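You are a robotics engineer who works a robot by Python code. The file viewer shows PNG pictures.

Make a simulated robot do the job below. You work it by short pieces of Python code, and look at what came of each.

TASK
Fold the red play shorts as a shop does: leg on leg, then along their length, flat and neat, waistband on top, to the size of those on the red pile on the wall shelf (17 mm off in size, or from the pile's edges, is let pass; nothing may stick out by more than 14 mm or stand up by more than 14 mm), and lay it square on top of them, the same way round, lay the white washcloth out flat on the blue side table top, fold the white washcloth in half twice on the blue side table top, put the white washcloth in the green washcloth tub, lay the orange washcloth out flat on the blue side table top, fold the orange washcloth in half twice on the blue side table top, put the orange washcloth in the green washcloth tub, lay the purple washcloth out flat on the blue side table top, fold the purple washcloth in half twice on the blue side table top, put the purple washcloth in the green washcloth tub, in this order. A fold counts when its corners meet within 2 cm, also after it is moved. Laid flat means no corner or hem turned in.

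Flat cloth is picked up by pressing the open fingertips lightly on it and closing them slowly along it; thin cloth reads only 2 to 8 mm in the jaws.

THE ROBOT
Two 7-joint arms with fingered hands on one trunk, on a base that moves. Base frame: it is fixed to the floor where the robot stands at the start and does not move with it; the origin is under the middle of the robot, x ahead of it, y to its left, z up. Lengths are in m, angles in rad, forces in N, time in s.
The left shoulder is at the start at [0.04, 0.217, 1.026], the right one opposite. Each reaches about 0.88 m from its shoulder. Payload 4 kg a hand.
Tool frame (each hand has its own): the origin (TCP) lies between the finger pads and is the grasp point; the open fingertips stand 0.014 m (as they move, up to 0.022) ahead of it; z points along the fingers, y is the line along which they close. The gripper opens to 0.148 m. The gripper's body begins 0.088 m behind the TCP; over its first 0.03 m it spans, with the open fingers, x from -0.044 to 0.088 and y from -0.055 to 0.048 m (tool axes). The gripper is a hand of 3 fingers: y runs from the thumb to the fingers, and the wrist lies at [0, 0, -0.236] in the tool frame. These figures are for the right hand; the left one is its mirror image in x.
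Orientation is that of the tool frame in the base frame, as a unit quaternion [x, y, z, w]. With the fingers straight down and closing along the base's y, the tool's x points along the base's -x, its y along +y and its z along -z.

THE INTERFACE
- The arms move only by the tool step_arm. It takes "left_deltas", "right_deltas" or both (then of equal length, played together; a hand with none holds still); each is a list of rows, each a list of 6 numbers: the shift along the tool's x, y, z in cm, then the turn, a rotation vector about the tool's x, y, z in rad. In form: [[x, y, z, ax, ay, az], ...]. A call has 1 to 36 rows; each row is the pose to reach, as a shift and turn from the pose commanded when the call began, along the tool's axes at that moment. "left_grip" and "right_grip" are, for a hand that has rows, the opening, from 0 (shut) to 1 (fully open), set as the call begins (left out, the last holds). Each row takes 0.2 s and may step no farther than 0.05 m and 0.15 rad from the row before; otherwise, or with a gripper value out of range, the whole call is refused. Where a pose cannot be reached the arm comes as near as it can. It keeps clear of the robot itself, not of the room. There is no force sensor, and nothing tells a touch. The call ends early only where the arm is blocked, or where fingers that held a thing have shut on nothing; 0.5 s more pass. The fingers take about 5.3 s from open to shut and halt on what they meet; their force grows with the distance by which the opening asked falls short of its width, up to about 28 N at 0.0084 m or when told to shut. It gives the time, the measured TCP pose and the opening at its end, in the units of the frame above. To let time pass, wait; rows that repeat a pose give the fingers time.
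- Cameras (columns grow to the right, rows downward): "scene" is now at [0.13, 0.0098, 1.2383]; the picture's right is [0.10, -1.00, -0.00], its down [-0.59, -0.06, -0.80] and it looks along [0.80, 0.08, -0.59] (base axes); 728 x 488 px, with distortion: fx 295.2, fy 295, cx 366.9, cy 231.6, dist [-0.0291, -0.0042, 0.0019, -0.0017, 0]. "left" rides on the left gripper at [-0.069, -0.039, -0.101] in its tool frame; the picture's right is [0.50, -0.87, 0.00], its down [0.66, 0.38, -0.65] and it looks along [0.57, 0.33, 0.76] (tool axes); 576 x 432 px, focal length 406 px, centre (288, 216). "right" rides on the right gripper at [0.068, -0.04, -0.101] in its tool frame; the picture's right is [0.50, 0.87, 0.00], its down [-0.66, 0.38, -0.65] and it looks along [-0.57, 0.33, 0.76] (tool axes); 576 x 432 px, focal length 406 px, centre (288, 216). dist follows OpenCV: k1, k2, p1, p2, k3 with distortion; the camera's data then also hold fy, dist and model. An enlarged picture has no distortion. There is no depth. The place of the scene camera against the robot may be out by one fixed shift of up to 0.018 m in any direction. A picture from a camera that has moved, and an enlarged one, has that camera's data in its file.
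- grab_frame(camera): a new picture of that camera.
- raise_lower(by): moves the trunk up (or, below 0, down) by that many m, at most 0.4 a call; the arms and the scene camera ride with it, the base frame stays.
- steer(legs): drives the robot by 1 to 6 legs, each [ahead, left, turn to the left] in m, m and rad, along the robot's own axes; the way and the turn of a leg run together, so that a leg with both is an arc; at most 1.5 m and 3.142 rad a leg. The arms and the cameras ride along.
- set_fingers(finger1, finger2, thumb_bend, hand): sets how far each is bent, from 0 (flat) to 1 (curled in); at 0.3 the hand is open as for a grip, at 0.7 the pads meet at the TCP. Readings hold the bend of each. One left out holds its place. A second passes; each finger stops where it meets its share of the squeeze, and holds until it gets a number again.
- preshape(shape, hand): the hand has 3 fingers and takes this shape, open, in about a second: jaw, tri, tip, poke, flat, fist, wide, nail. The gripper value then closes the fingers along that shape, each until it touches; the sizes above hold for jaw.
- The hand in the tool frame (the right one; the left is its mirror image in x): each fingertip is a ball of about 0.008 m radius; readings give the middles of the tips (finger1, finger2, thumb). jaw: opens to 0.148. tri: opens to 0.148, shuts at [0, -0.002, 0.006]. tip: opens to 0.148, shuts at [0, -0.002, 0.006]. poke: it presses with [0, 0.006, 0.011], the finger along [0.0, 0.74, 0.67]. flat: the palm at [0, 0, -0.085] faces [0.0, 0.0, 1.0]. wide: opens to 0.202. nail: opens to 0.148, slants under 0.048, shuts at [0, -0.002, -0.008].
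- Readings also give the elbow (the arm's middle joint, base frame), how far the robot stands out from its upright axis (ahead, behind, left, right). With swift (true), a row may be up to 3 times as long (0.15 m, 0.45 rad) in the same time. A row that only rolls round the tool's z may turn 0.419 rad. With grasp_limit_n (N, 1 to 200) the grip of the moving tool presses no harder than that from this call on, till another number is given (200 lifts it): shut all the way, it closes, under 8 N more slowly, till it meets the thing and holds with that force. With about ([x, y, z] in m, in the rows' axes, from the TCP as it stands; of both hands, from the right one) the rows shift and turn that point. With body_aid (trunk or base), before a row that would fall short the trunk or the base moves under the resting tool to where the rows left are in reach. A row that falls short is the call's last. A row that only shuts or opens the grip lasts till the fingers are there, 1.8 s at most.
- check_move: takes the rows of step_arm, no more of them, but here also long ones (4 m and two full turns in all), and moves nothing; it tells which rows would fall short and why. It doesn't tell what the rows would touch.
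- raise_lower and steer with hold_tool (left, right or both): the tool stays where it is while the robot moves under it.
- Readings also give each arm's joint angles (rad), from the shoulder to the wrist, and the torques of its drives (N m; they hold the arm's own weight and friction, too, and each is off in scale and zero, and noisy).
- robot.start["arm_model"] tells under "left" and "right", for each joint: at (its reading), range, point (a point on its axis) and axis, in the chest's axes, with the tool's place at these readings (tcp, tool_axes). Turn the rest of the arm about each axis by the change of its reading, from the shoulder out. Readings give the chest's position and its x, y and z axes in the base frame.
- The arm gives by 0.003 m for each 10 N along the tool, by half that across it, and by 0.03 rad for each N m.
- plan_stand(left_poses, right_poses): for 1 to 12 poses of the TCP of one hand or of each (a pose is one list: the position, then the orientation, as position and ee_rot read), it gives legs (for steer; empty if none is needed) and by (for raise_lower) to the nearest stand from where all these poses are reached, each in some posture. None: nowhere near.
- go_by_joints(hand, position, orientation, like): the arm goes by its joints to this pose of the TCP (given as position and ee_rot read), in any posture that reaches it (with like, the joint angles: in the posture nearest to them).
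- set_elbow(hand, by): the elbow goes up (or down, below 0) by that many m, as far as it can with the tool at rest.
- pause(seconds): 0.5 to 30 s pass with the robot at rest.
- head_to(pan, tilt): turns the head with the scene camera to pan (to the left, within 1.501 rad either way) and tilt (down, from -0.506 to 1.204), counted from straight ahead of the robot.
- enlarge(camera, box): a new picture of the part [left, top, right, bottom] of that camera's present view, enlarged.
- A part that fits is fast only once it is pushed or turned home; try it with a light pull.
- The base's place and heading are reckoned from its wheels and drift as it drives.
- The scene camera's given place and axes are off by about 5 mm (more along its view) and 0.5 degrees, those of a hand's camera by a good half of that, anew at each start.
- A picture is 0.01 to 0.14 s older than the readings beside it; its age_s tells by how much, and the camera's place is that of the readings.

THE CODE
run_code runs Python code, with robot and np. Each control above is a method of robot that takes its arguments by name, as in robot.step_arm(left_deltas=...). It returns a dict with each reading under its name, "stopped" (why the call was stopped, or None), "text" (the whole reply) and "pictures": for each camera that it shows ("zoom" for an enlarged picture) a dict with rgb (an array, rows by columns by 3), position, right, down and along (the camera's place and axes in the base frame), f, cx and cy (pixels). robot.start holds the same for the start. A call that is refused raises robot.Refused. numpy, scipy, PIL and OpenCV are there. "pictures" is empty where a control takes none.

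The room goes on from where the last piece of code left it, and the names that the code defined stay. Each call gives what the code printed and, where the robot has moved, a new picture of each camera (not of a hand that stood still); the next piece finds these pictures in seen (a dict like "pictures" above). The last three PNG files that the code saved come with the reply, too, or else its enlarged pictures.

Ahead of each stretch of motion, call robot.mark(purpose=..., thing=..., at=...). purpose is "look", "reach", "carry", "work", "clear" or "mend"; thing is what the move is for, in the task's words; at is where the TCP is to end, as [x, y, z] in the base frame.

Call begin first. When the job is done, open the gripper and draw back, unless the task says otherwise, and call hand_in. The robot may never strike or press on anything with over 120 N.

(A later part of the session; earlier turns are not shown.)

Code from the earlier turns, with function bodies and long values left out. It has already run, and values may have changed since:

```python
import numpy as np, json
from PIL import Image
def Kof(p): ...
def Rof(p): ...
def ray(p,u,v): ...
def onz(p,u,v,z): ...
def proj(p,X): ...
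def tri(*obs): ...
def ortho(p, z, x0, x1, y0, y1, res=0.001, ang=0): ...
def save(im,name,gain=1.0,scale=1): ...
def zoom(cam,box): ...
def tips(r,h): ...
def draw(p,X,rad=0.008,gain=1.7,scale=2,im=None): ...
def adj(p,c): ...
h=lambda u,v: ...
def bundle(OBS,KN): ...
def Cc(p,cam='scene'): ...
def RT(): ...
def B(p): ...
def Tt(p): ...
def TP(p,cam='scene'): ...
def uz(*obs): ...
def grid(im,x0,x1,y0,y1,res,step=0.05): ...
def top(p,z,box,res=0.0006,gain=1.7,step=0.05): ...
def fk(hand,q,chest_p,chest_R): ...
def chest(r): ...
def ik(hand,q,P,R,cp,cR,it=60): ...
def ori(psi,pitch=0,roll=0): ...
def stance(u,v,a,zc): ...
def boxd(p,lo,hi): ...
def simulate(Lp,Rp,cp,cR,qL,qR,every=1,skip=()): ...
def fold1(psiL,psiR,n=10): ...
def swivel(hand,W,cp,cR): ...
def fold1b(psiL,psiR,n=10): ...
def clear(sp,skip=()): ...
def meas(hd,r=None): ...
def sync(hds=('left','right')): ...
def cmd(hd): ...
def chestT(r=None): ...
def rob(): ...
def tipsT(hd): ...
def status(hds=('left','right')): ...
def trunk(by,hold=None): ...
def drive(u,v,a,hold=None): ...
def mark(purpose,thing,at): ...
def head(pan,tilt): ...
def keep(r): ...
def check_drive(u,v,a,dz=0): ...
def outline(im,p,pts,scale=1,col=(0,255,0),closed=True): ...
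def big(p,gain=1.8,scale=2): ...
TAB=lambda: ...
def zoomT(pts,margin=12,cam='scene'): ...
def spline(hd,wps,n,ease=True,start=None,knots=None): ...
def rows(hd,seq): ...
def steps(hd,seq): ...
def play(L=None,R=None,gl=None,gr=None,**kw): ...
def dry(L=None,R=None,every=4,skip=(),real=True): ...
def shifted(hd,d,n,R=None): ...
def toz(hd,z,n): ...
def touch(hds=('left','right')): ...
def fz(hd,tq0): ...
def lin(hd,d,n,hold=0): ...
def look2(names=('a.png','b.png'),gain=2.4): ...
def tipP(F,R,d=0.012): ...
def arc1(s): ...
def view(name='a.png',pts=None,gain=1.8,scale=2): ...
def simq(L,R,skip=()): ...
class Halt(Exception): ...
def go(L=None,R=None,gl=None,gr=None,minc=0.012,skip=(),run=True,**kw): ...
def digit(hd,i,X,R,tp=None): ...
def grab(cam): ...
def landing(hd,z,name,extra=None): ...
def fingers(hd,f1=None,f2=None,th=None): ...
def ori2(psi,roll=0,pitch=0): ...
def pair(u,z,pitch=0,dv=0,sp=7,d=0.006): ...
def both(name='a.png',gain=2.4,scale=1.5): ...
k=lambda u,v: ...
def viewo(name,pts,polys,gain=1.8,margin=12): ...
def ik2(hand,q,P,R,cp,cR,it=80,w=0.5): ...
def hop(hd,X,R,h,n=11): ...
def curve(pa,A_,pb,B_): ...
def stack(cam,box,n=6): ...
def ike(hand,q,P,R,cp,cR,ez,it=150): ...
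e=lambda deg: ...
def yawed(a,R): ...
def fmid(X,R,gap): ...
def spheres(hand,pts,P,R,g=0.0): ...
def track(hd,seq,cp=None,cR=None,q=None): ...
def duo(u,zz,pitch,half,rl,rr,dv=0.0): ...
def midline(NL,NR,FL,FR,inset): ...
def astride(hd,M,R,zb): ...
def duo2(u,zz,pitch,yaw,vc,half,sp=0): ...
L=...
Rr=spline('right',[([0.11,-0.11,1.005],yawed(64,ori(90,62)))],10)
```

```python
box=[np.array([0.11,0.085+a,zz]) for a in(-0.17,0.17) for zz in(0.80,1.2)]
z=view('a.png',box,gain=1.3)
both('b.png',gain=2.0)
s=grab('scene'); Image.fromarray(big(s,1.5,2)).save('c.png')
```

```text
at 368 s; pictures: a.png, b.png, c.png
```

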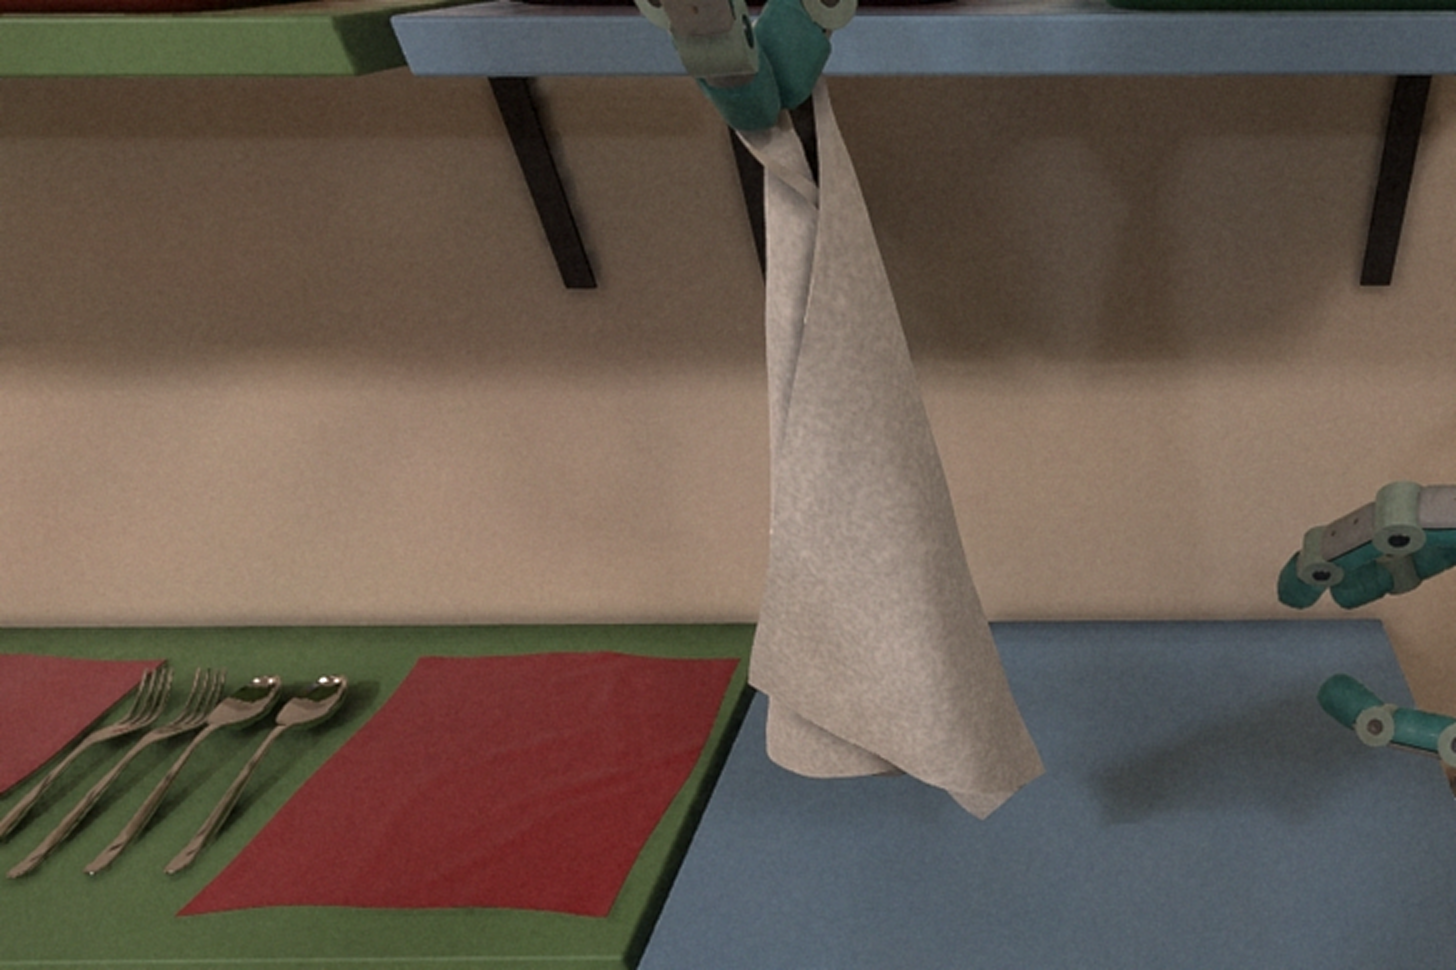

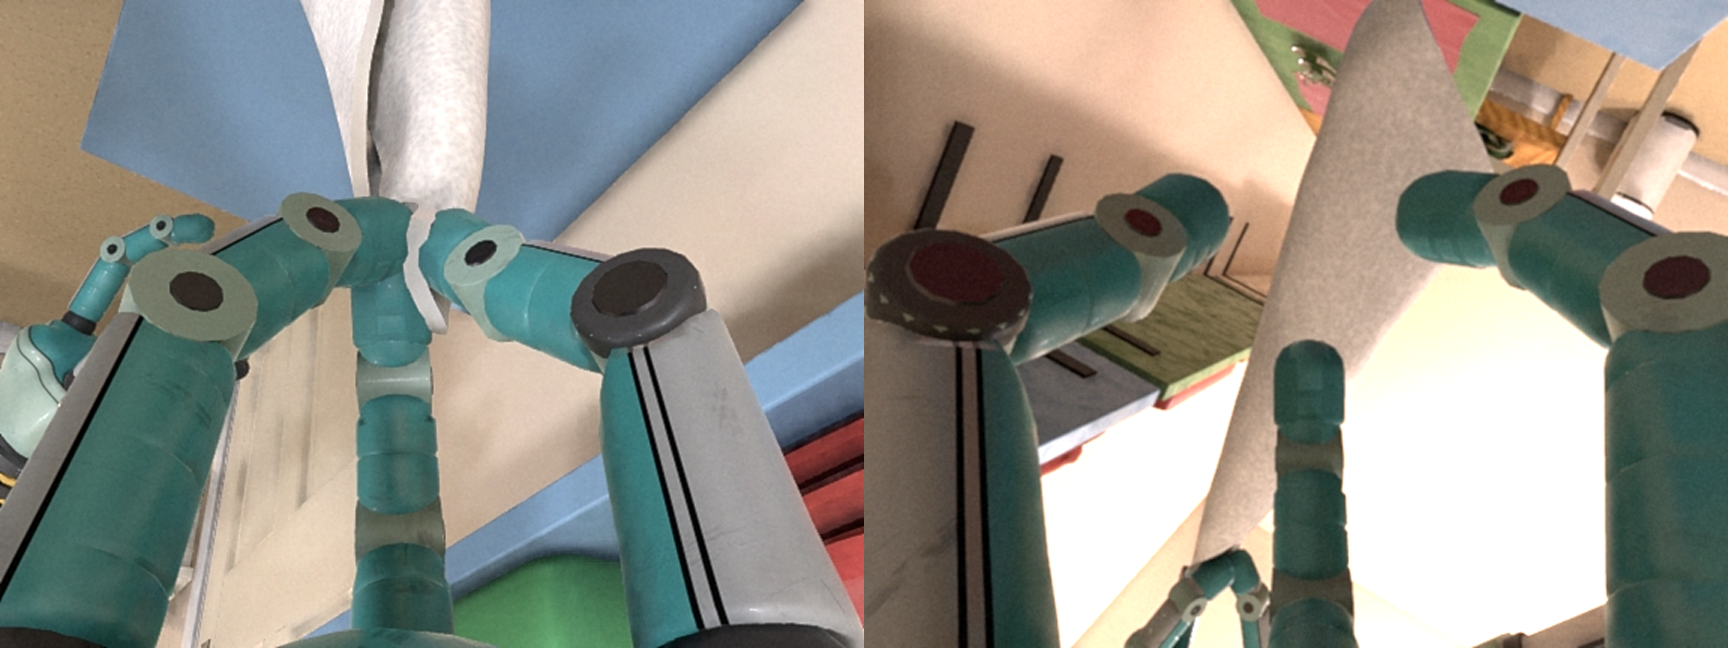

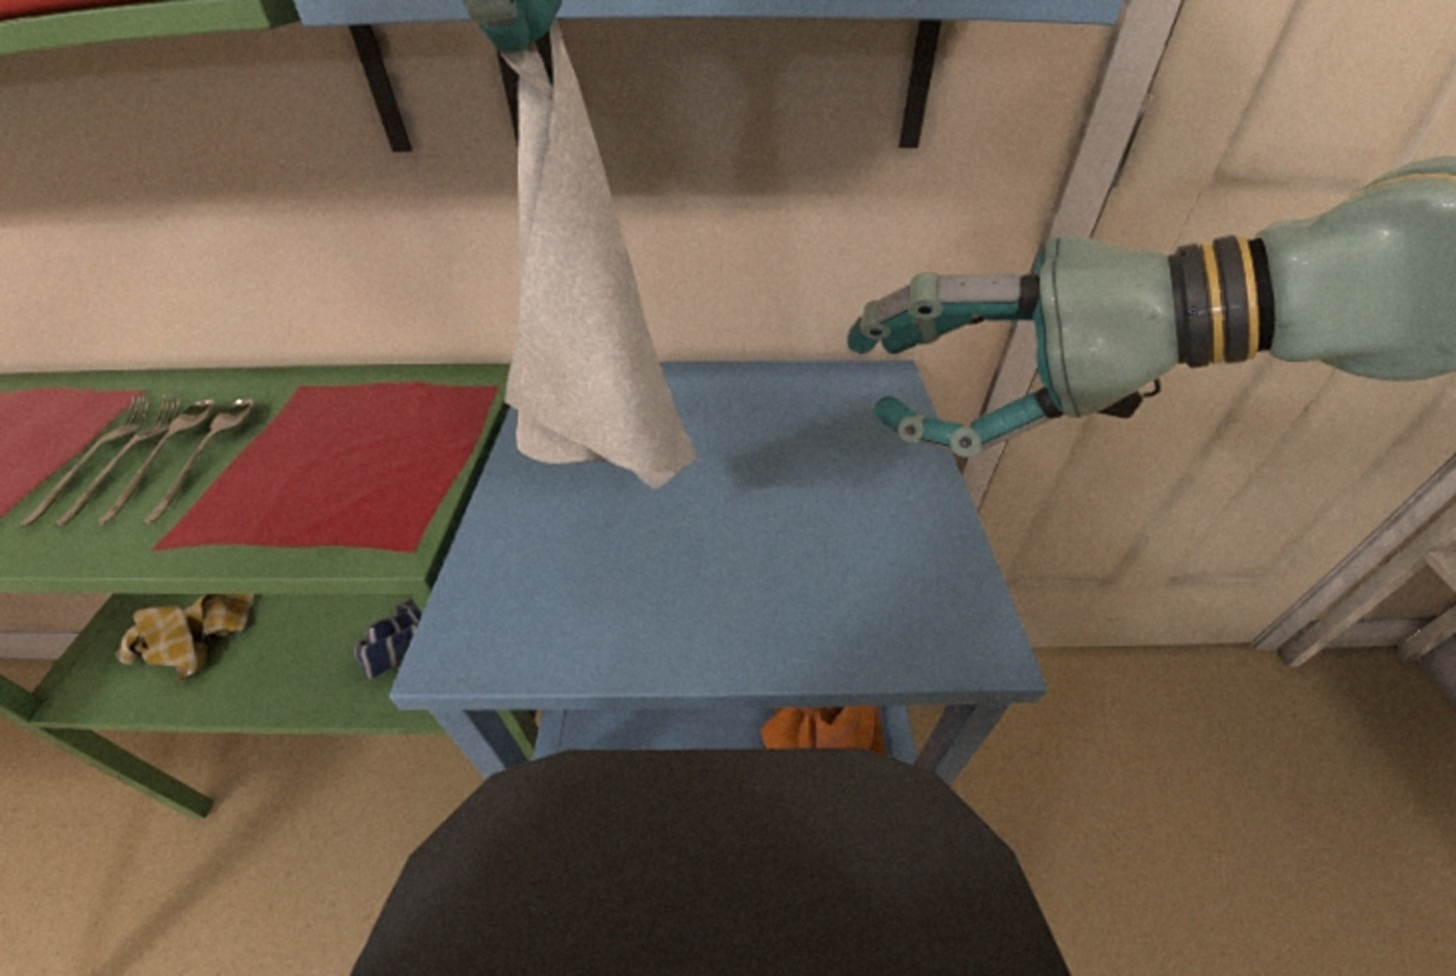

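```python
s=TP(grab('scene'))
c=np.array(proj(s,np.array([0.11,0.085,1.165]))).ravel(); print(c)
p=stack('scene',[int(c[0]-45),max(0,int(c[1]-35)),int(c[0]+45),max(0,int(c[1]-35))+70],8)
Image.fromarray(big(p,2.0,1.5)).save('a.png')
p2=stack('left',[190,0,370,240],4); Image.fromarray(big(p2,1.5,2)).save('b.png')
p3=stack('right',[170,300,330,432],4); Image.fromarray(big(p3,1.5,2)).save('c.png')
for nm,px in dict(adj=(750,685),bot=(985,818),rt=(1045,770),top=(820,85),lb=(800,775)).items():
    o,d=ray(z,*h(*px))
    print(nm,[np.round(o+d*(u-o[0])/d[0],3) for u in(0.07,0.11,0.15)])
```

```text
[260.8478  33.6406]
adj [array([0.07 , 0.123, 1.004]), array([0.11 , 0.142, 0.973]), array([0.15 , 0.161, 0.942])]
bot [array([0.07, 0.04, 0.93]), array([0.11 , 0.047, 0.889]), array([0.15 , 0.054, 0.848])]
rt [array([0.07 , 0.013, 0.959]), array([0.11 , 0.016, 0.921]), array([0.15 , 0.019, 0.884])]
top [array([0.07 , 0.057, 1.185]), array([0.11 , 0.067, 1.181]), array([0.15 , 0.076, 1.177])]
lb [array([0.07 , 0.115, 0.957]), array([0.11 , 0.133, 0.919]), array([0.15 , 0.15 , 0.882])]
at 368 s; pictures: a.png, b.png, c.png
```

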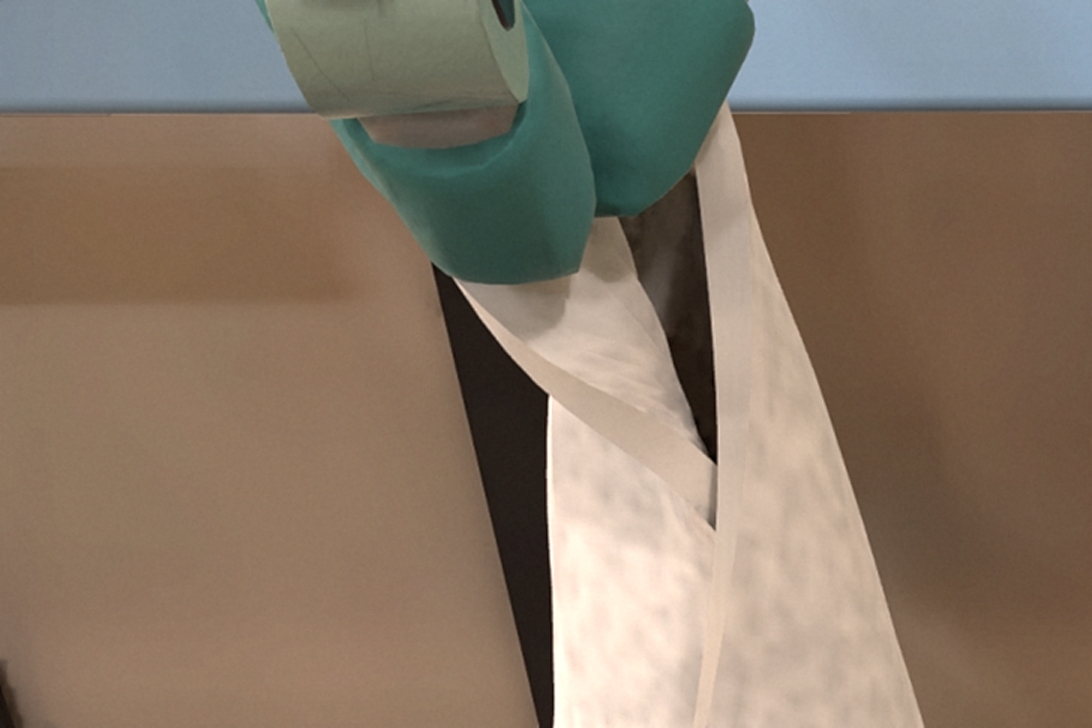

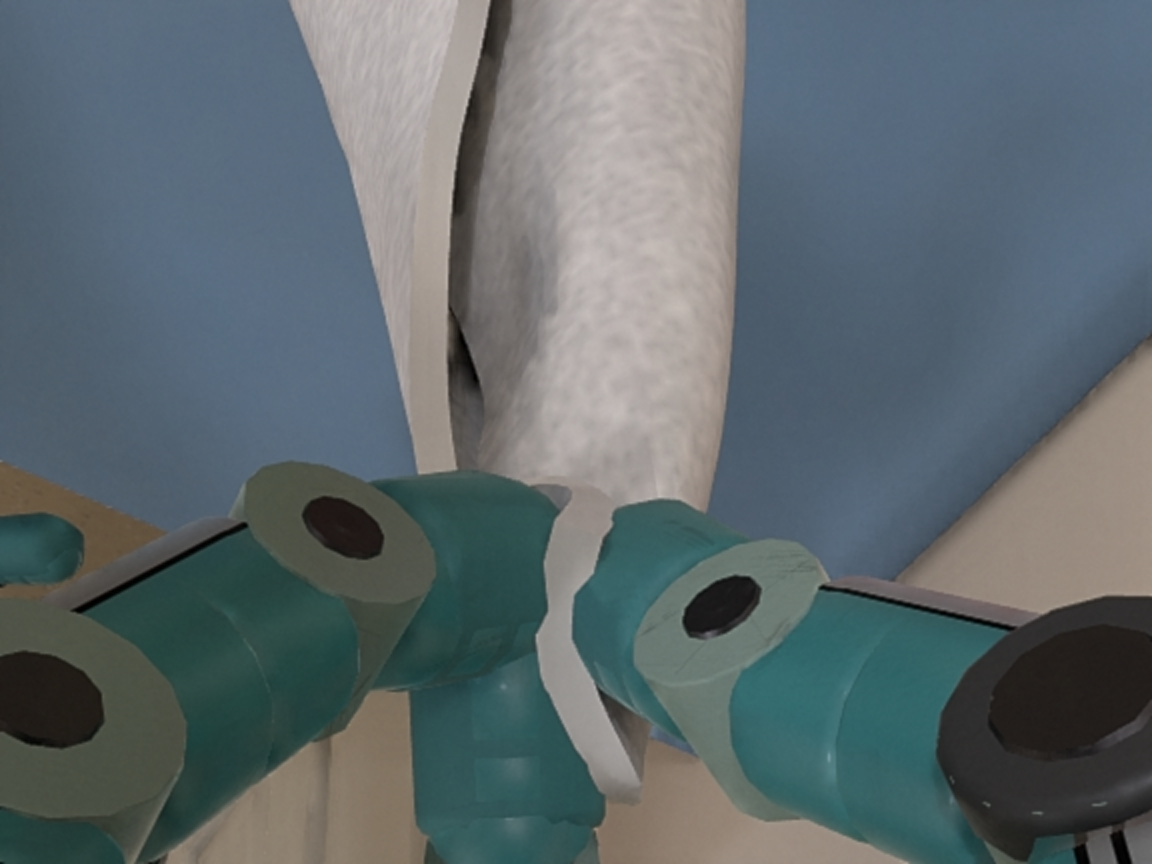

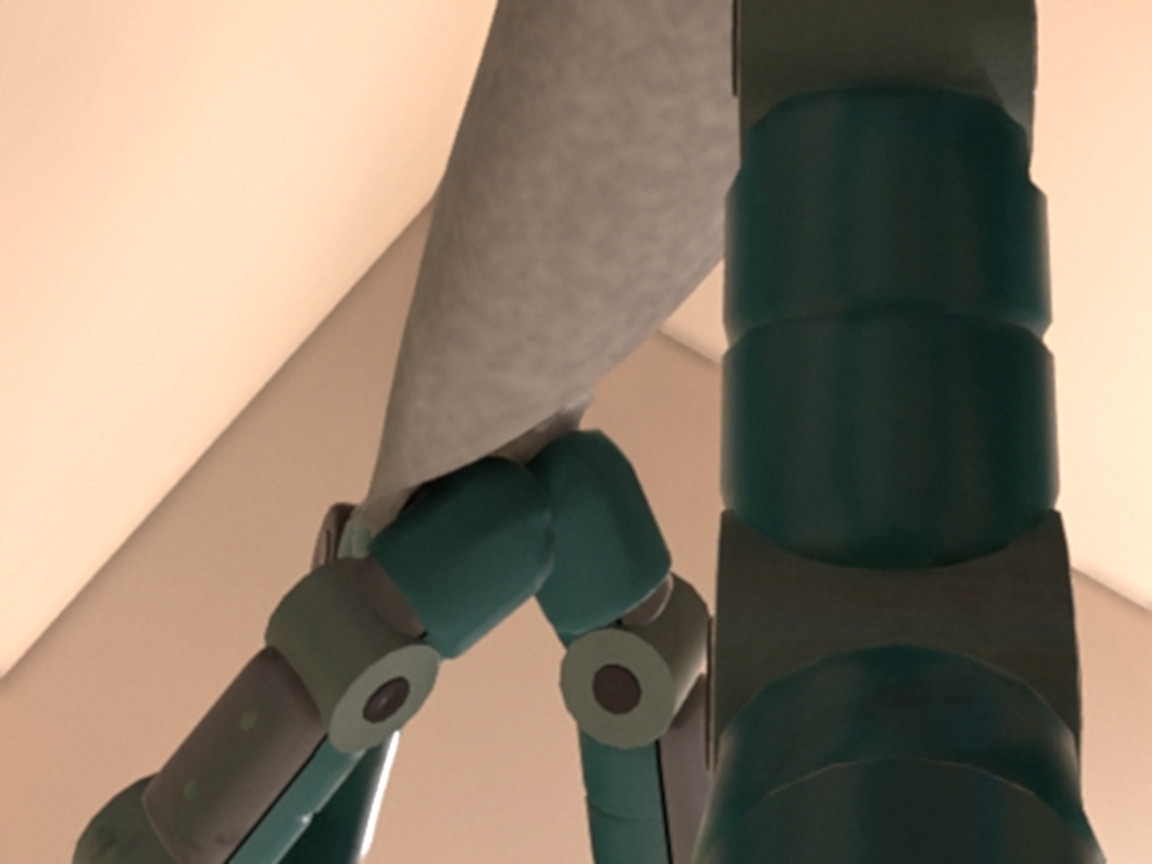

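```python
P0,R0=cmd('left')
for a in(100,160):
    s=spline('left',[(P0,ori2(245+a/2,-4,8)),(P0,ori2(245+a,-4,8))],24)
    print(a,track('left',s))
L=spline('left',[(P0,ori2(245+55,-4,8)),(P0,ori2(245+110,-4,8))],17)
mark('work','white washcloth',P0)
go(L=L+[L[-1]]*2)
status()
box=[np.array([0.11,0.085+a,zz]) for a in(-0.17,0.17) for zz in(0.80,1.2)]
z=view('a.png',box,gain=1.3); both('b.png',gain=1.8)
```

```text
100 (np.float64(0.0), (0.08, 7), (0.1, 'shelf', 17), array([ 2.75,  0.2 , -2.24,  1.21, -1.16,  2.03,  2.92]), array([-0.13,  0.27,  1.33]))
160 (np.float64(0.3168), (0.0, 1), (0.1, 'shelf', 17), array([ 2.97, -0.08, -2.57,  1.35, -0.39,  1.82,  3.  ]), array([-0.2 ,  0.17,  1.36]))
plan: rows 19 room (0.1, 'shelf', 17, 'left', 0) arms (0.234, 17, 17, 0) ik 0.0002
left tcp [0.1089 0.0846 1.1905] err mm [-1.1 -0.4  0.5] rot 0.005 gap 0.0 bend [0.69, 0.73, 0.7] 
   q [2.847, 0.127, -2.449, 1.229, -0.946, 1.946, 3.014] elb [-0.156  0.245  1.347] (0.101, 'shelf', 17)
right tcp [ 0.109  -0.1106  1.0053] err mm [-1.  -0.6  0.3] rot 0.003 gap 0.0416 bend [0.59, 0.59, 0.59] 
   q [2.124, 1.145, -1.805, 2.292, -1.408, 0.632, 1.431] elb [-0.132 -0.536  1.091] (0.15, 'shelf', 15)
arms 0.234 t 371.9 chest z 1.0032 robot [-0.3233 -0.0019 -0.004 ] stopped None
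at 375 s; pictures: scene, left, a.png, b.png
```

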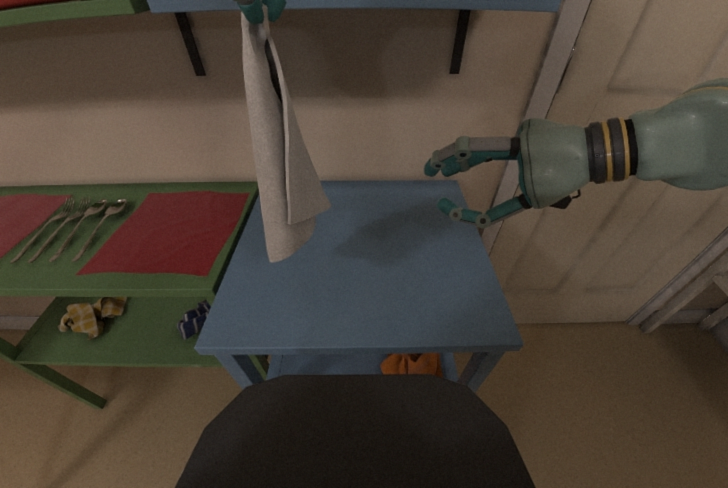

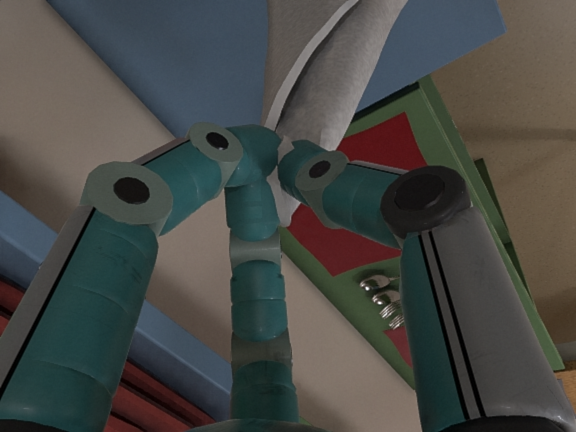

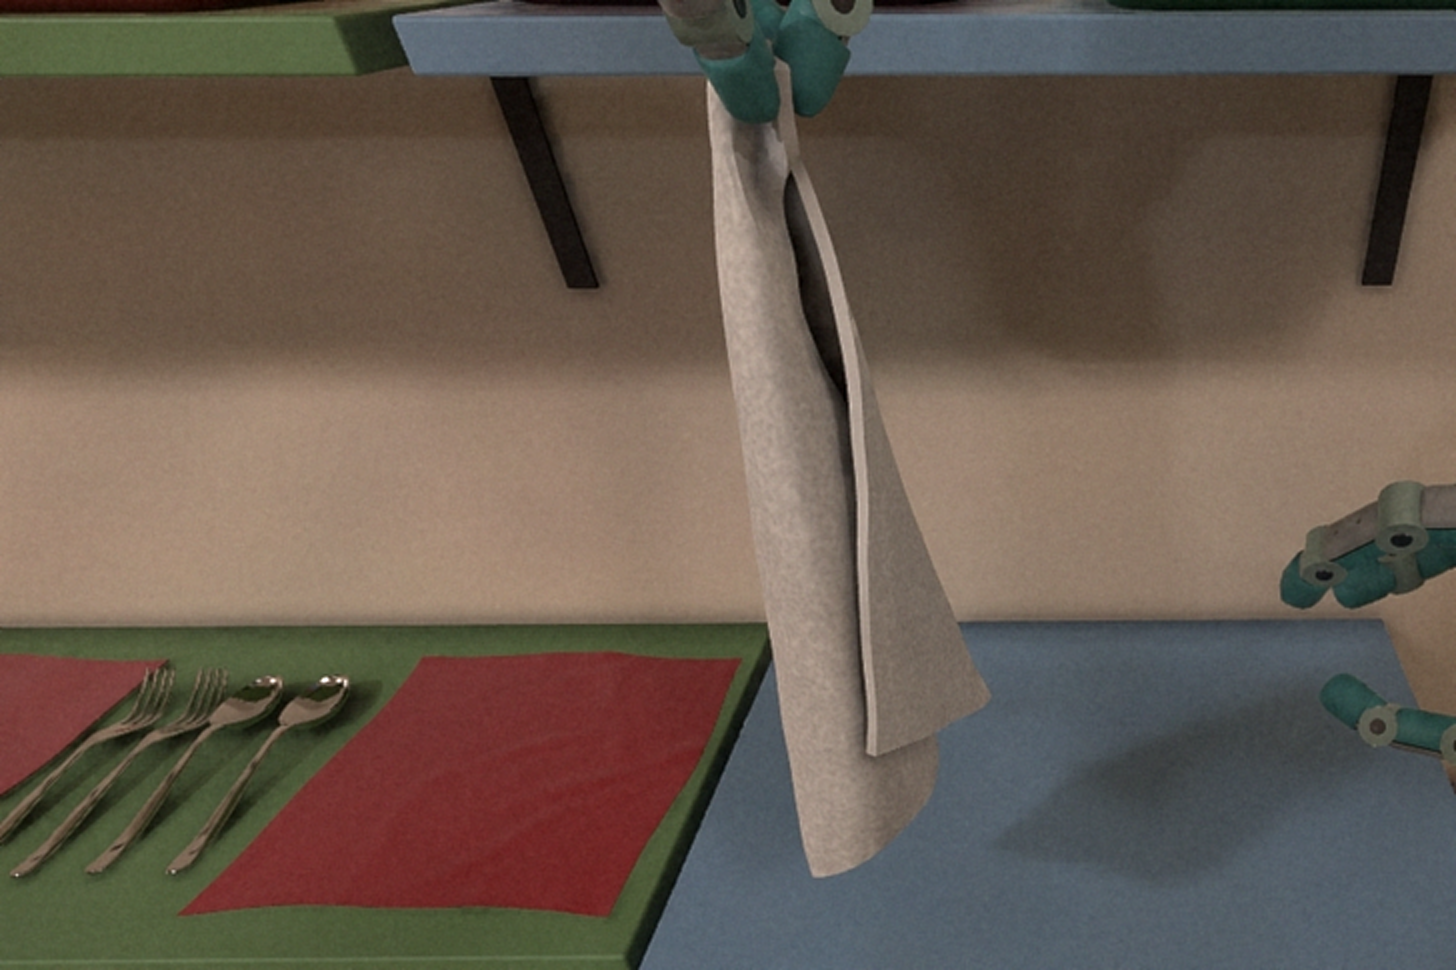

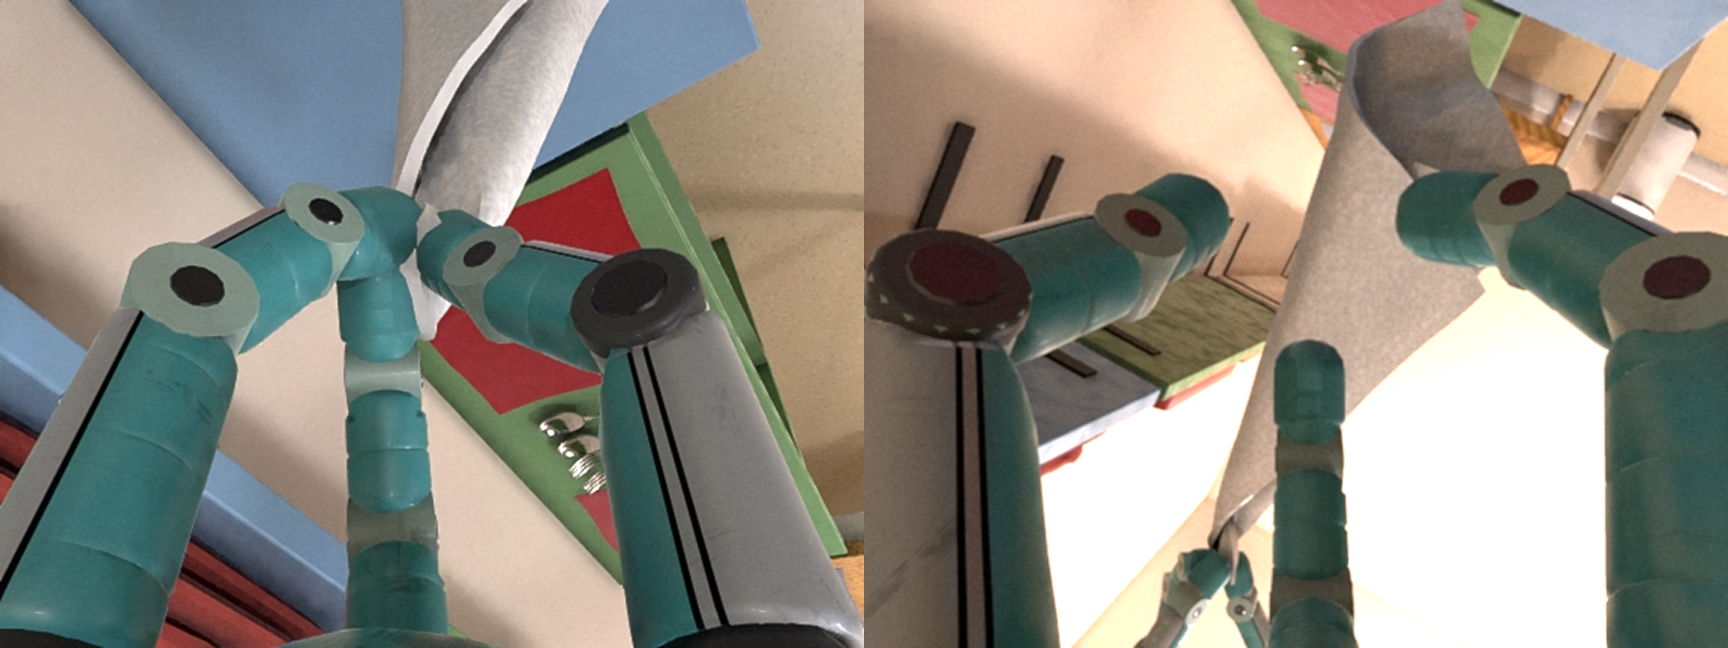

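```python
Rq=TP(grab('right'),'right'); Lq=TP(grab('left'),'left')
C2,er=tri((z,*h(875,755)),(Rq,*k(1485-864,290))); print('corner',C2,er)
print('turn of lower hem',tri((z,*h(990,700)),(Rq,*k(1352-864,75))))
print('roll bottom',tri((z,*h(820,876)),(Rq,*k(1462-864,0))))
p=stack('right',[300,0,480,260],4); Image.fromarray(big(p,1.6,1.5)).save('a.png')
s=TP(grab('scene')); c=np.array(proj(s,C2)).ravel(); print(c)
p1=stack('scene',[int(c[0]-55),int(c[1]-55),int(c[0]+55),int(c[1]+45)],8); Image.fromarray(big(p1,1.8,1.5)).save('b.png')
```

```text
corner [0.0531 0.0769 0.9822] [0.0001, 0.0001]
turn of lower hem (array([0.156 , 0.0463, 0.9247]), [0.0017, 0.0017])
roll bottom (array([0.1328, 0.1497, 0.828 ]), [0.0063, 0.0063])
[292.69   223.8398]
at 376 s; pictures: a.png, b.png
```

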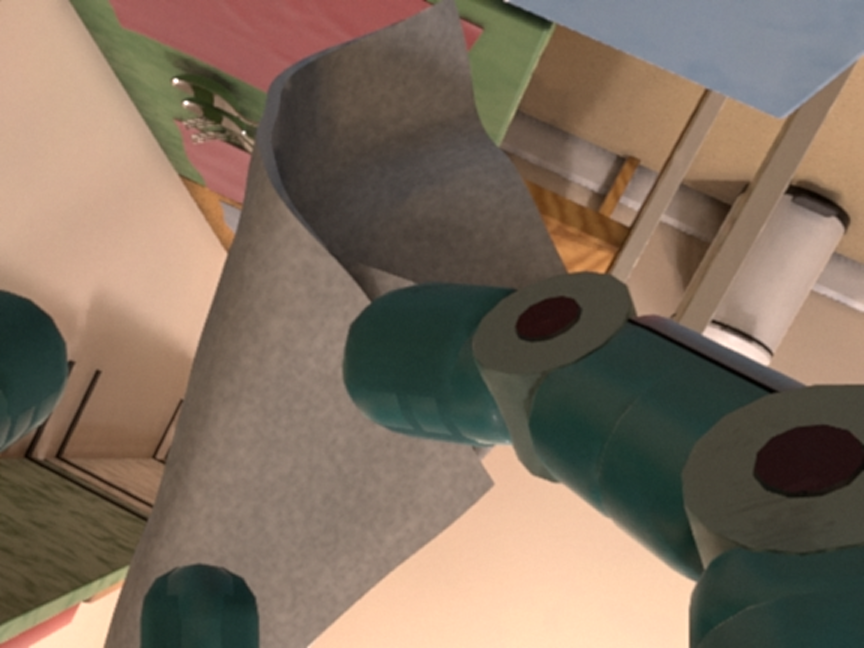

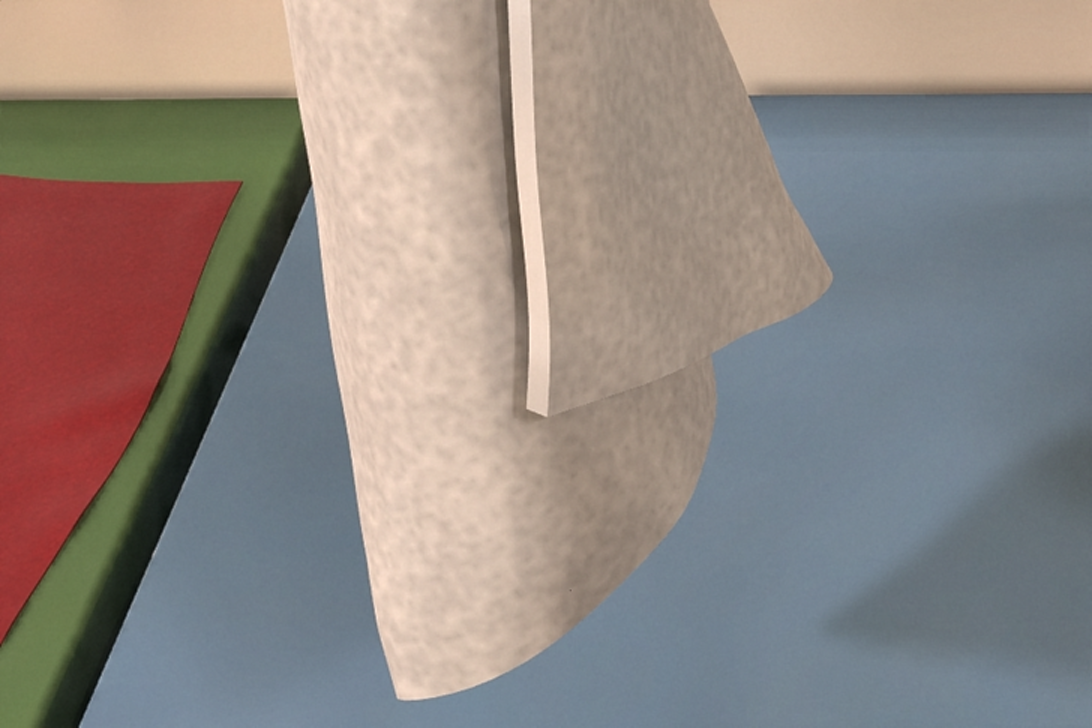

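```python
A_=[h(*p) for p in[(875,755),(874,700),(871,640),(869,560),(867,480)]]
B_=[k(a-864,b) for a,b in[(1485,290),(1440,328),(1395,368),(1345,415),(1290,470)]]
try: print(curve(z,A_,Rq,B_))
except Exception as ex: print(ex)
for hdg,pit in((30,60),(25,60),(20,55),(30,66),(35,68)):
    Rg=yawed(hdg,ori(90,pit))
    pre=(np.array([0.035,0.075,0.992]),Rg)
    s=spline('right',[(np.array([0.04,-0.02,1.0]),yawed(45,ori(90,61))),pre],14)
    print(hdg,pit,track('right',s))
    try: print(robot.check_move(right_deltas=rows('right',s))['text'][:200])
    except Exception as ex: print(ex)
```

```text
(437.25, 377.25) (array([0.3917, 0.4091, 1.0034]), [0.0004, 0.0004])
(436.75, 349.75) (array([0.3968, 0.4046, 1.0183]), [0.0002, 0.0002])
(435.25, 319.75) (array([0.4024, 0.4006, 1.034 ]), [0.0001, 0.0001])
(434.25, 279.75) (array([0.4087, 0.3942, 1.0543]), [0.0004, 0.0004])
(433.25, 239.75) (array([0.4144, 0.3875, 1.0746]), [0.0002, 0.0002])
None
30 60 (np.float64(0.0979), (0.0, 4), (0.134, 'shelf', 4), array([ 2.05,  0.12, -1.44,  2.51, -2.82,  2.06,  2.84]), array([ 0.04, -0.23,  1.18]))
right hand would fall short: row 4, 5, 6, 7, 8, 9, 10, 11, 12, 13, 14 (row 4: joint 4 at its end (1 is at the shoulder); short by 0.009 m and 0.017 rad; the last pose is in reach with the trunk moved 
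25 60 (np.float64(0.0986), (0.0, 4), (0.137, 'shelf', 4), array([ 2.08,  0.06, -1.45,  2.51, -2.83,  2.17,  2.87]), array([ 0.03, -0.21,  1.19]))
right hand would fall short: row 4, 5, 6, 7, 8, 9, 10, 11, 12, 13, 14 (row 4: joint 4 at its end (1 is at the shoulder); short by 0.009 m and 0.017 rad; the last pose is in reach with the trunk moved 
20 55 (np.float64(0.099), (0.0, 4), (0.136, 'shelf', 4), array([ 2.08,  0.03, -1.4 ,  2.44, -2.73,  2.21,  2.85]), array([ 0.03, -0.2 ,  1.19]))
right hand would fall short: row 4, 5, 6, 7, 8, 9, 10, 11, 12, 13, 14 (row 4: joint 4 at its end (1 is at the shoulder); short by 0.014 m and 0.035 rad; another posture of the arm reaches the last pos
30 66 (np.float64(0.1024), (0.0, 4), (0.143, 'shelf', 4), array([ 2.14,  0.09, -1.57,  2.51, -2.86,  2.05,  3.  ]), array([ 0.02, -0.22,  1.2 ]))
right hand would fall short: row 4, 5, 6, 7, 8, 9, 10, 11, 12, 13, 14 (row 4: joint 4 at its end (1 is at the shoulder); short by 0.009 m and 0.017 rad; the last pose is in reach with the trunk moved 
35 68 (np.float64(0.105), (0.0, 4), (0.145, 'shelf', 4), array([ 2.12,  0.16, -1.61,  2.51, -2.86,  1.95,  3.  ]), array([ 0.03, -0.24,  1.19]))
right hand would fall short: row 4, 5, 6, 7, 8, 9, 10, 11, 12, 13, 14 (row 4: joint 4 at its end (1 is at the shoulder); short by 0.009 m and 0.017 rad; the last pose is in reach with the trunk moved
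at 376 s; pictures: scene
```

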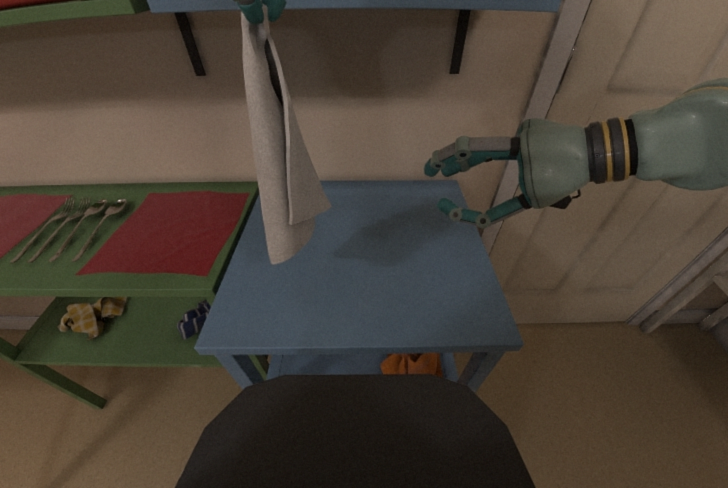

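```python
P0,R0=cmd('left')
for (u,v,rl,pt) in[(0.13,0.2,-4,8),(0.13,0.25,-4,8),(0.13,0.2,-14,8),(0.13,0.22,-14,14),(0.13,0.25,-14,14),(0.13,0.2,-20,20)]:
    for a in(25,35,45,55):
        s=spline('left',[(np.array([u,v,1.19]),ori2(355+a,rl,pt))],14)
        t=track('left',s); ck=robot.check_move(left_deltas=rows('left',s))['text']
        print(u,v,rl,pt,a,t[0],t[1],t[2],t[3],'SHORT' if 'fall short' in ck else 'ok')
```

```text
0.13 0.2 -4 8 25 0.0675 (0.0, 3) (0.08, 'shelf', 17) [ 2.83  0.29 -2.57  1.2  -1.08  2.01  3.  ] SHORT
0.13 0.2 -4 8 35 0.139 (0.0, 3) (0.08, 'shelf', 17) [ 2.86  0.26 -2.57  1.22 -0.99  1.97  3.  ] SHORT
0.13 0.2 -4 8 45 0.2207 (0.0, 3) (0.08, 'shelf', 17) [ 2.91  0.21 -2.57  1.25 -0.88  1.91  3.  ] SHORT
0.13 0.2 -4 8 55 0.3081 (0.0, 1) (0.08, 'shelf', 17) [ 2.97  0.15 -2.57  1.31 -0.74  1.85  3.  ] SHORT
0.13 0.25 -4 8 25 0.0571 (0.0, 7) (0.08, 'shelf', 17) [ 2.69  0.52 -2.2   1.19 -1.57  2.29  3.  ] SHORT
0.13 0.25 -4 8 35 0.0928 (0.0, 3) (0.08, 'shelf', 17) [ 2.83  0.39 -2.57  1.19 -1.19  2.08  3.  ] SHORT
0.13 0.25 -4 8 45 0.1647 (0.0, 3) (0.08, 'shelf', 17) [ 2.86  0.35 -2.57  1.2  -1.11  2.03  3.  ] SHORT
0.13 0.25 -4 8 55 0.2499 (0.0, 3) (0.08, 'shelf', 17) [ 2.91  0.31 -2.57  1.24 -1.    1.96  3.  ] SHORT
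0.13 0.2 -14 8 25 0.0765 (0.0, 3) (0.08, 'shelf', 17) [ 2.84  0.37 -2.57  1.22 -0.92  1.93  3.  ] SHORT
0.13 0.2 -14 8 35 0.1501 (0.0, 3) (0.08, 'shelf', 17) [ 2.87  0.33 -2.57  1.24 -0.83  1.89  3.  ] SHORT
0.13 0.2 -14 8 45 0.2307 (0.0, 3) (0.08, 'shelf', 17) [ 2.93  0.29 -2.57  1.28 -0.73  1.85  3.  ] SHORT
0.13 0.2 -14 8 55 0.3096 (0.0, 1) (0.08, 'shelf', 17) [ 2.97  0.24 -2.57  1.33 -0.61  1.8   3.  ] SHORT
0.13 0.22 -14 14 25 0.103 (0.0, 3) (0.081, 'shelf', 17) [ 2.91  0.43 -2.57  1.33 -0.89  1.77  3.  ] SHORT
0.13 0.22 -14 14 35 0.1806 (0.0, 3) (0.081, 'shelf', 17) [ 2.96  0.38 -2.57  1.36 -0.8   1.72  3.  ] SHORT
0.13 0.22 -14 14 45 0.2534 (0.0, 1) (0.081, 'shelf', 17) [ 2.97  0.34 -2.57  1.4  -0.68  1.66  3.  ] SHORT
0.13 0.22 -14 14 55 0.3255 (0.0, 1) (0.081, 'shelf', 17) [ 2.97  0.31 -2.57  1.46 -0.54  1.6   3.  ] SHORT
0.13 0.25 -14 14 25 0.0757 (0.0, 3) (0.081, 'shelf', 17) [ 2.89  0.5  -2.57  1.31 -1.01  1.84  3.  ] SHORT
0.13 0.25 -14 14 35 0.1484 (0.0, 3) (0.081, 'shelf', 17) [ 2.93  0.46 -2.57  1.32 -0.93  1.8   3.  ] SHORT
0.13 0.25 -14 14 45 0.2283 (0.0, 1) (0.081, 'shelf', 17) [ 2.97  0.42 -2.57  1.35 -0.82  1.74  3.  ] SHORT
0.13 0.25 -14 14 55 0.3036 (0.0, 1) (0.081, 'shelf', 17) [ 2.97  0.38 -2.57  1.4  -0.69  1.67  3.  ] SHORT
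0.13 0.2 -20 20 25 0.143 (0.0, 1) (0.082, 'shelf', 17) [ 2.97  0.44 -2.57  1.48 -0.67  1.49  3.  ] SHORT
0.13 0.2 -20 20 35 0.2095 (0.0, 1) (0.082, 'shelf', 17) [ 2.97  0.4  -2.57  1.51 -0.55  1.45  3.  ] SHORT
0.13 0.2 -20 20 45 0.2747 (0.0, 1) (0.082, 'shelf', 17) [ 2.97  0.37 -2.57  1.56 -0.42  1.4   3.  ] SHORT
0.13 0.2 -20 20 55 0.3354 (0.0, 1) (0.082, 'shelf', 17) [ 2.97  0.35 -2.57  1.62 -0.29  1.37  3.  ] SHORT
at 376 s; pictures: scene
```

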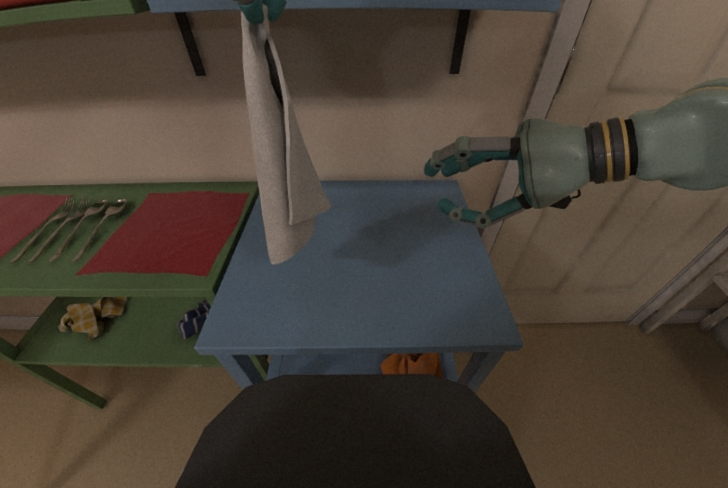

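```python
import itertools
for psi,hdg,pit in itertools.product((90,-90),(0,15,30),(35,45,55)):
    Rg=yawed(hdg,ori(psi,pit))
    pre=(np.array([0.045,0.07,0.995]),Rg)
    mid=(np.array([0.085,-0.03,1.0]),yawed((64+hdg)/2+5,ori((90+psi)/2,(62+pit)/2-5)))
    s=spline('right',[mid,pre],30)
    t=track('right',s)
    try: ck=robot.check_move(right_deltas=rows('right',s))['text']
    except Exception as ex: ck='fall short '+str(ex)
    print(psi,hdg,pit,t[0],t[1],t[3],t[4],'SHORT '+ck[30:130] if 'fall short' in ck else 'ok')
```

```text
90 0 35 0.0001 (0.11, 4) [ 2.02 -0.03 -1.29  2.05 -2.52  2.44  2.68] [ 0.04 -0.18  1.17] ok
90 0 45 0.0001 (0.06, 4) [ 2.08 -0.06 -1.36  2.16 -2.62  2.44  2.8 ] [ 0.03 -0.16  1.19] ok
90 0 55 0.0089 (0.0, 4) [ 2.16 -0.11 -1.46  2.25 -2.74  2.47  2.91] [ 0.01 -0.15  1.21] SHORT ow 12, 13, 14, 15, 16, 17, 18, 19, 20 (row 12: joint 4 at its end (1 is at the shoulder); short by 0
90 15 35 0.0001 (0.14, 4) [ 2.06  0.09 -1.33  2.14 -2.31  2.09  2.68] [ 0.03 -0.22  1.18] ok
90 15 45 0.0001 (0.08, 4) [ 2.04  0.05 -1.32  2.27 -2.56  2.23  2.72] [ 0.04 -0.21  1.18] ok
90 15 55 0.0064 (0.0, 4) [ 2.1   0.02 -1.42  2.39 -2.72  2.26  2.86] [ 0.03 -0.19  1.19] SHORT ow 16, 17, 18, 19, 20, 21 (row 16: joint 4 at its end (1 is at the shoulder); short by 0.007 m and 0
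90 30 35 0.0001 (0.18, 4) [ 2.3   0.22 -1.59  2.19 -1.94  1.44  2.7 ] [-0.02 -0.27  1.25] ok
90 30 45 0.0001 (0.1, 4) [ 2.05  0.2  -1.35  2.34 -2.4   1.86  2.68] [ 0.03 -0.26  1.18] ok
90 30 55 0.0017 (0.0, 4) [ 2.03  0.18 -1.39  2.48 -2.66  1.97  2.77] [ 0.04 -0.25  1.17] SHORT ow 21, 22, 23, 24 (row 21: joint 4 at its end (1 is at the shoulder); short by 0.007 m and 0.017 rad
-90 0 35 0.8157 (0.0, 5) [ 1.69 -0.04 -0.99  2.41 -2.86  2.86  3.  ] [ 0.07 -0.18  1.07] SHORT ow 14, 15, 16, 17, 18, 19, 20, 21, 22, 23, 24 (row 14: joint 5, 7 at its end (1 is at the shoulder);
-90 0 45 0.7547 (0.0, 4) [ 1.38  0.03 -0.68  2.51 -2.86  2.86  3.  ] [ 0.08 -0.21  0.96] SHORT ow 10, 13, 14, 15, 16, 17, 18, 19, 20, 21, 22, 23, 24, 25 (row 10: joint 4, 7 at its end (1 is at th
-90 0 55 0.6258 (0.0, 4) [ 0.73 -0.23 -0.06  2.51 -2.86  2.86  3.  ] [-0.03 -0.13  0.76] SHORT ow 8, 9, 10, 11, 12, 13, 14, 15, 16, 17, 18, 19, 20, 21, 22, 23, 24, 25 (row 8: joint 4, 7 at its en
-90 15 35 0.724 (0.0, 5) [ 1.54  0.   -0.82  2.48 -2.86  2.86  3.  ] [ 0.08 -0.2   1.01] SHORT ow 15, 16, 17, 18, 19, 20, 21, 22, 23, 24, 25 (row 15: joint 5, 7 at its end (1 is at the shoulder);
-90 15 45 0.6511 (0.0, 4) [ 1.23  0.01 -0.51  2.51 -2.86  2.86  3.  ] [ 0.07 -0.2   0.91] SHORT ow 15, 16, 17, 18, 19, 20, 21, 22, 23, 24, 25, 26 (row 15: joint 5, 7 at its end (1 is at the should
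-90 15 55 0.5601 (0.0, 4) [ 0.84 -0.16 -0.15  2.51 -2.86  2.86  3.  ] [ 0.   -0.15  0.79] SHORT ow 15, 16, 17, 18, 19, 20, 21, 22, 23, 24, 25, 26 (row 15: joint 4, 5, 7 at its end (1 is at the sho
-90 30 35 0.6222 (0.0, 5) [ 1.42  0.01 -0.69  2.46 -2.86  2.86  3.  ] [ 0.08 -0.2   0.97] SHORT ow 16, 17, 18, 19, 20, 21, 22, 23, 24, 25, 26 (row 16: joint 5, 7 at its end (1 is at the shoulder);
-90 30 45 0.572 (0.0, 4) [ 1.19 -0.01 -0.46  2.51 -2.86  2.86  3.  ] [ 0.06 -0.2   0.89] SHORT ow 16, 17, 18, 19, 20, 21, 22, 23, 24, 25, 26, 27 (row 16: joint 5, 7 at its end (1 is at the should
-90 30 55 0.5007 (0.0, 4) [ 0.91 -0.13 -0.19  2.51 -2.86  2.86  3.  ] [ 0.02 -0.16  0.81] SHORT ow 16, 17, 18, 19, 20, 21, 22, 23, 24, 25, 26, 27 (row 16: joint 5, 7 at its end (1 is at the should
at 376 s; pictures: scene
```

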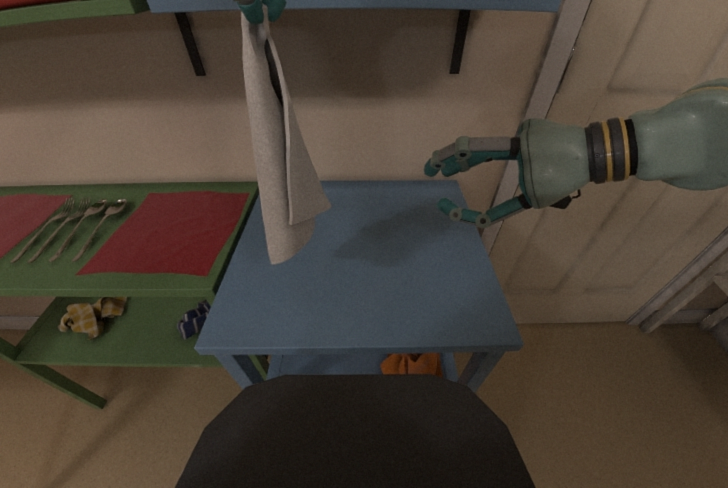

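```python
dL=np.array([0.04,0.035,0.0])
Cn=C2+dL
Rg=yawed(28,ori(90,58))
pre=(Cn+np.array([-0.03,-0.006,0.012]),Rg)
mid=(np.array([0.10,0.0,1.0]),yawed(54,ori(90,58)))
mid2=(np.array([0.068,0.065,0.997]),yawed(38,ori(90,58)))
Rr=spline('right',[mid,mid2,pre],18)
L=shifted('left',dL,8); L=L+[L[-1]]*(len(Rr)-len(L))
print(track('right',Rr)); print(track('left',L))
dry(L,Rr)
```

```text
(np.float64(0.0001), (0.02, 4), (0.133, 'shelf', 4), array([ 2.06,  0.08, -1.48,  2.38, -2.75,  1.95,  2.83]), array([ 0.04, -0.22,  1.18]))
(np.float64(0.0123), (0.0, 7), (0.06, 'shelf', 17), array([ 2.67,  0.21, -2.28,  1.07, -1.25,  2.11,  2.93]), array([-0.1 ,  0.27,  1.32]))
left rows 18 max step (np.float64(0.0089), 0.0)
right rows 18 max step (np.float64(0.0149), 0.057)
0  | l e0.000 q4 1.21 q6 1.94 q7 2.97 elb [-0.15  0.24  1.35] (0.098, 'shelf', 17) | r e0.000 q4 2.28 q6 0.62 q7 1.45 elb [-0.13 -0.53  1.09] (0.149, 'shelf', 15) | arms 0.232 (17, 17)
4  | l e0.000 q4 1.12 q6 1.98 q7 2.89 elb [-0.13  0.24  1.34] (0.073, 'shelf', 17) | r e0.000 q4 2.36 q6 0.61 q7 2.10 elb [-0.09 -0.49  1.14] (0.156, 'shelf', 15) | arms 0.211 (17, 16)
8  | l e0.000 q4 1.07 q6 2.01 q7 2.85 elb [-0.12  0.25  1.33] (0.06, 'shelf', 17) | r e0.000 q4 2.41 q6 0.83 q7 2.53 elb [-0.04 -0.43  1.16] (0.168, 'shelf', 15) | arms 0.185 (17, 16)
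12  | l e0.000 q4 1.07 q6 2.01 q7 2.85 elb [-0.12  0.25  1.33] (0.06, 'shelf', 17) | r e0.005 q4 2.48 q6 1.29 q7 2.95 elb [-0.01 -0.33  1.21] (0.184, 'shelf', 5) | arms 0.170 (17, 16)
16  | l e0.000 q4 1.07 q6 2.01 q7 2.85 elb [-0.12  0.25  1.33] (0.06, 'shelf', 17) | r e0.000 q4 2.39 q6 1.76 q7 2.97 elb [ 0.02 -0.22  1.21] (0.155, 'shelf', 4) | arms 0.146 (1, 12)
17  | l e0.000 q4 1.07 q6 2.01 q7 2.85 elb [-0.12  0.25  1.33] (0.06, 'shelf', 17) | r e0.000 q4 2.38 q6 1.79 q7 2.97 elb [ 0.02 -0.22  1.21] (0.154, 'shelf', 4) | arms 0.141 (1, 12)
every row is in reach
left fingertips at the last pose, as now bent (base frame): [[0.555, 0.135, 1.184], [0.563, 0.14, 1.189], [0.55, 0.147, 1.184]]
right fingertips at the last pose, as now bent (base frame): [[0.457, 0.162, 0.97], [0.482, 0.169, 1.013], [0.481, 0.124, 0.992]]
at 376 s; pictures: scene
```

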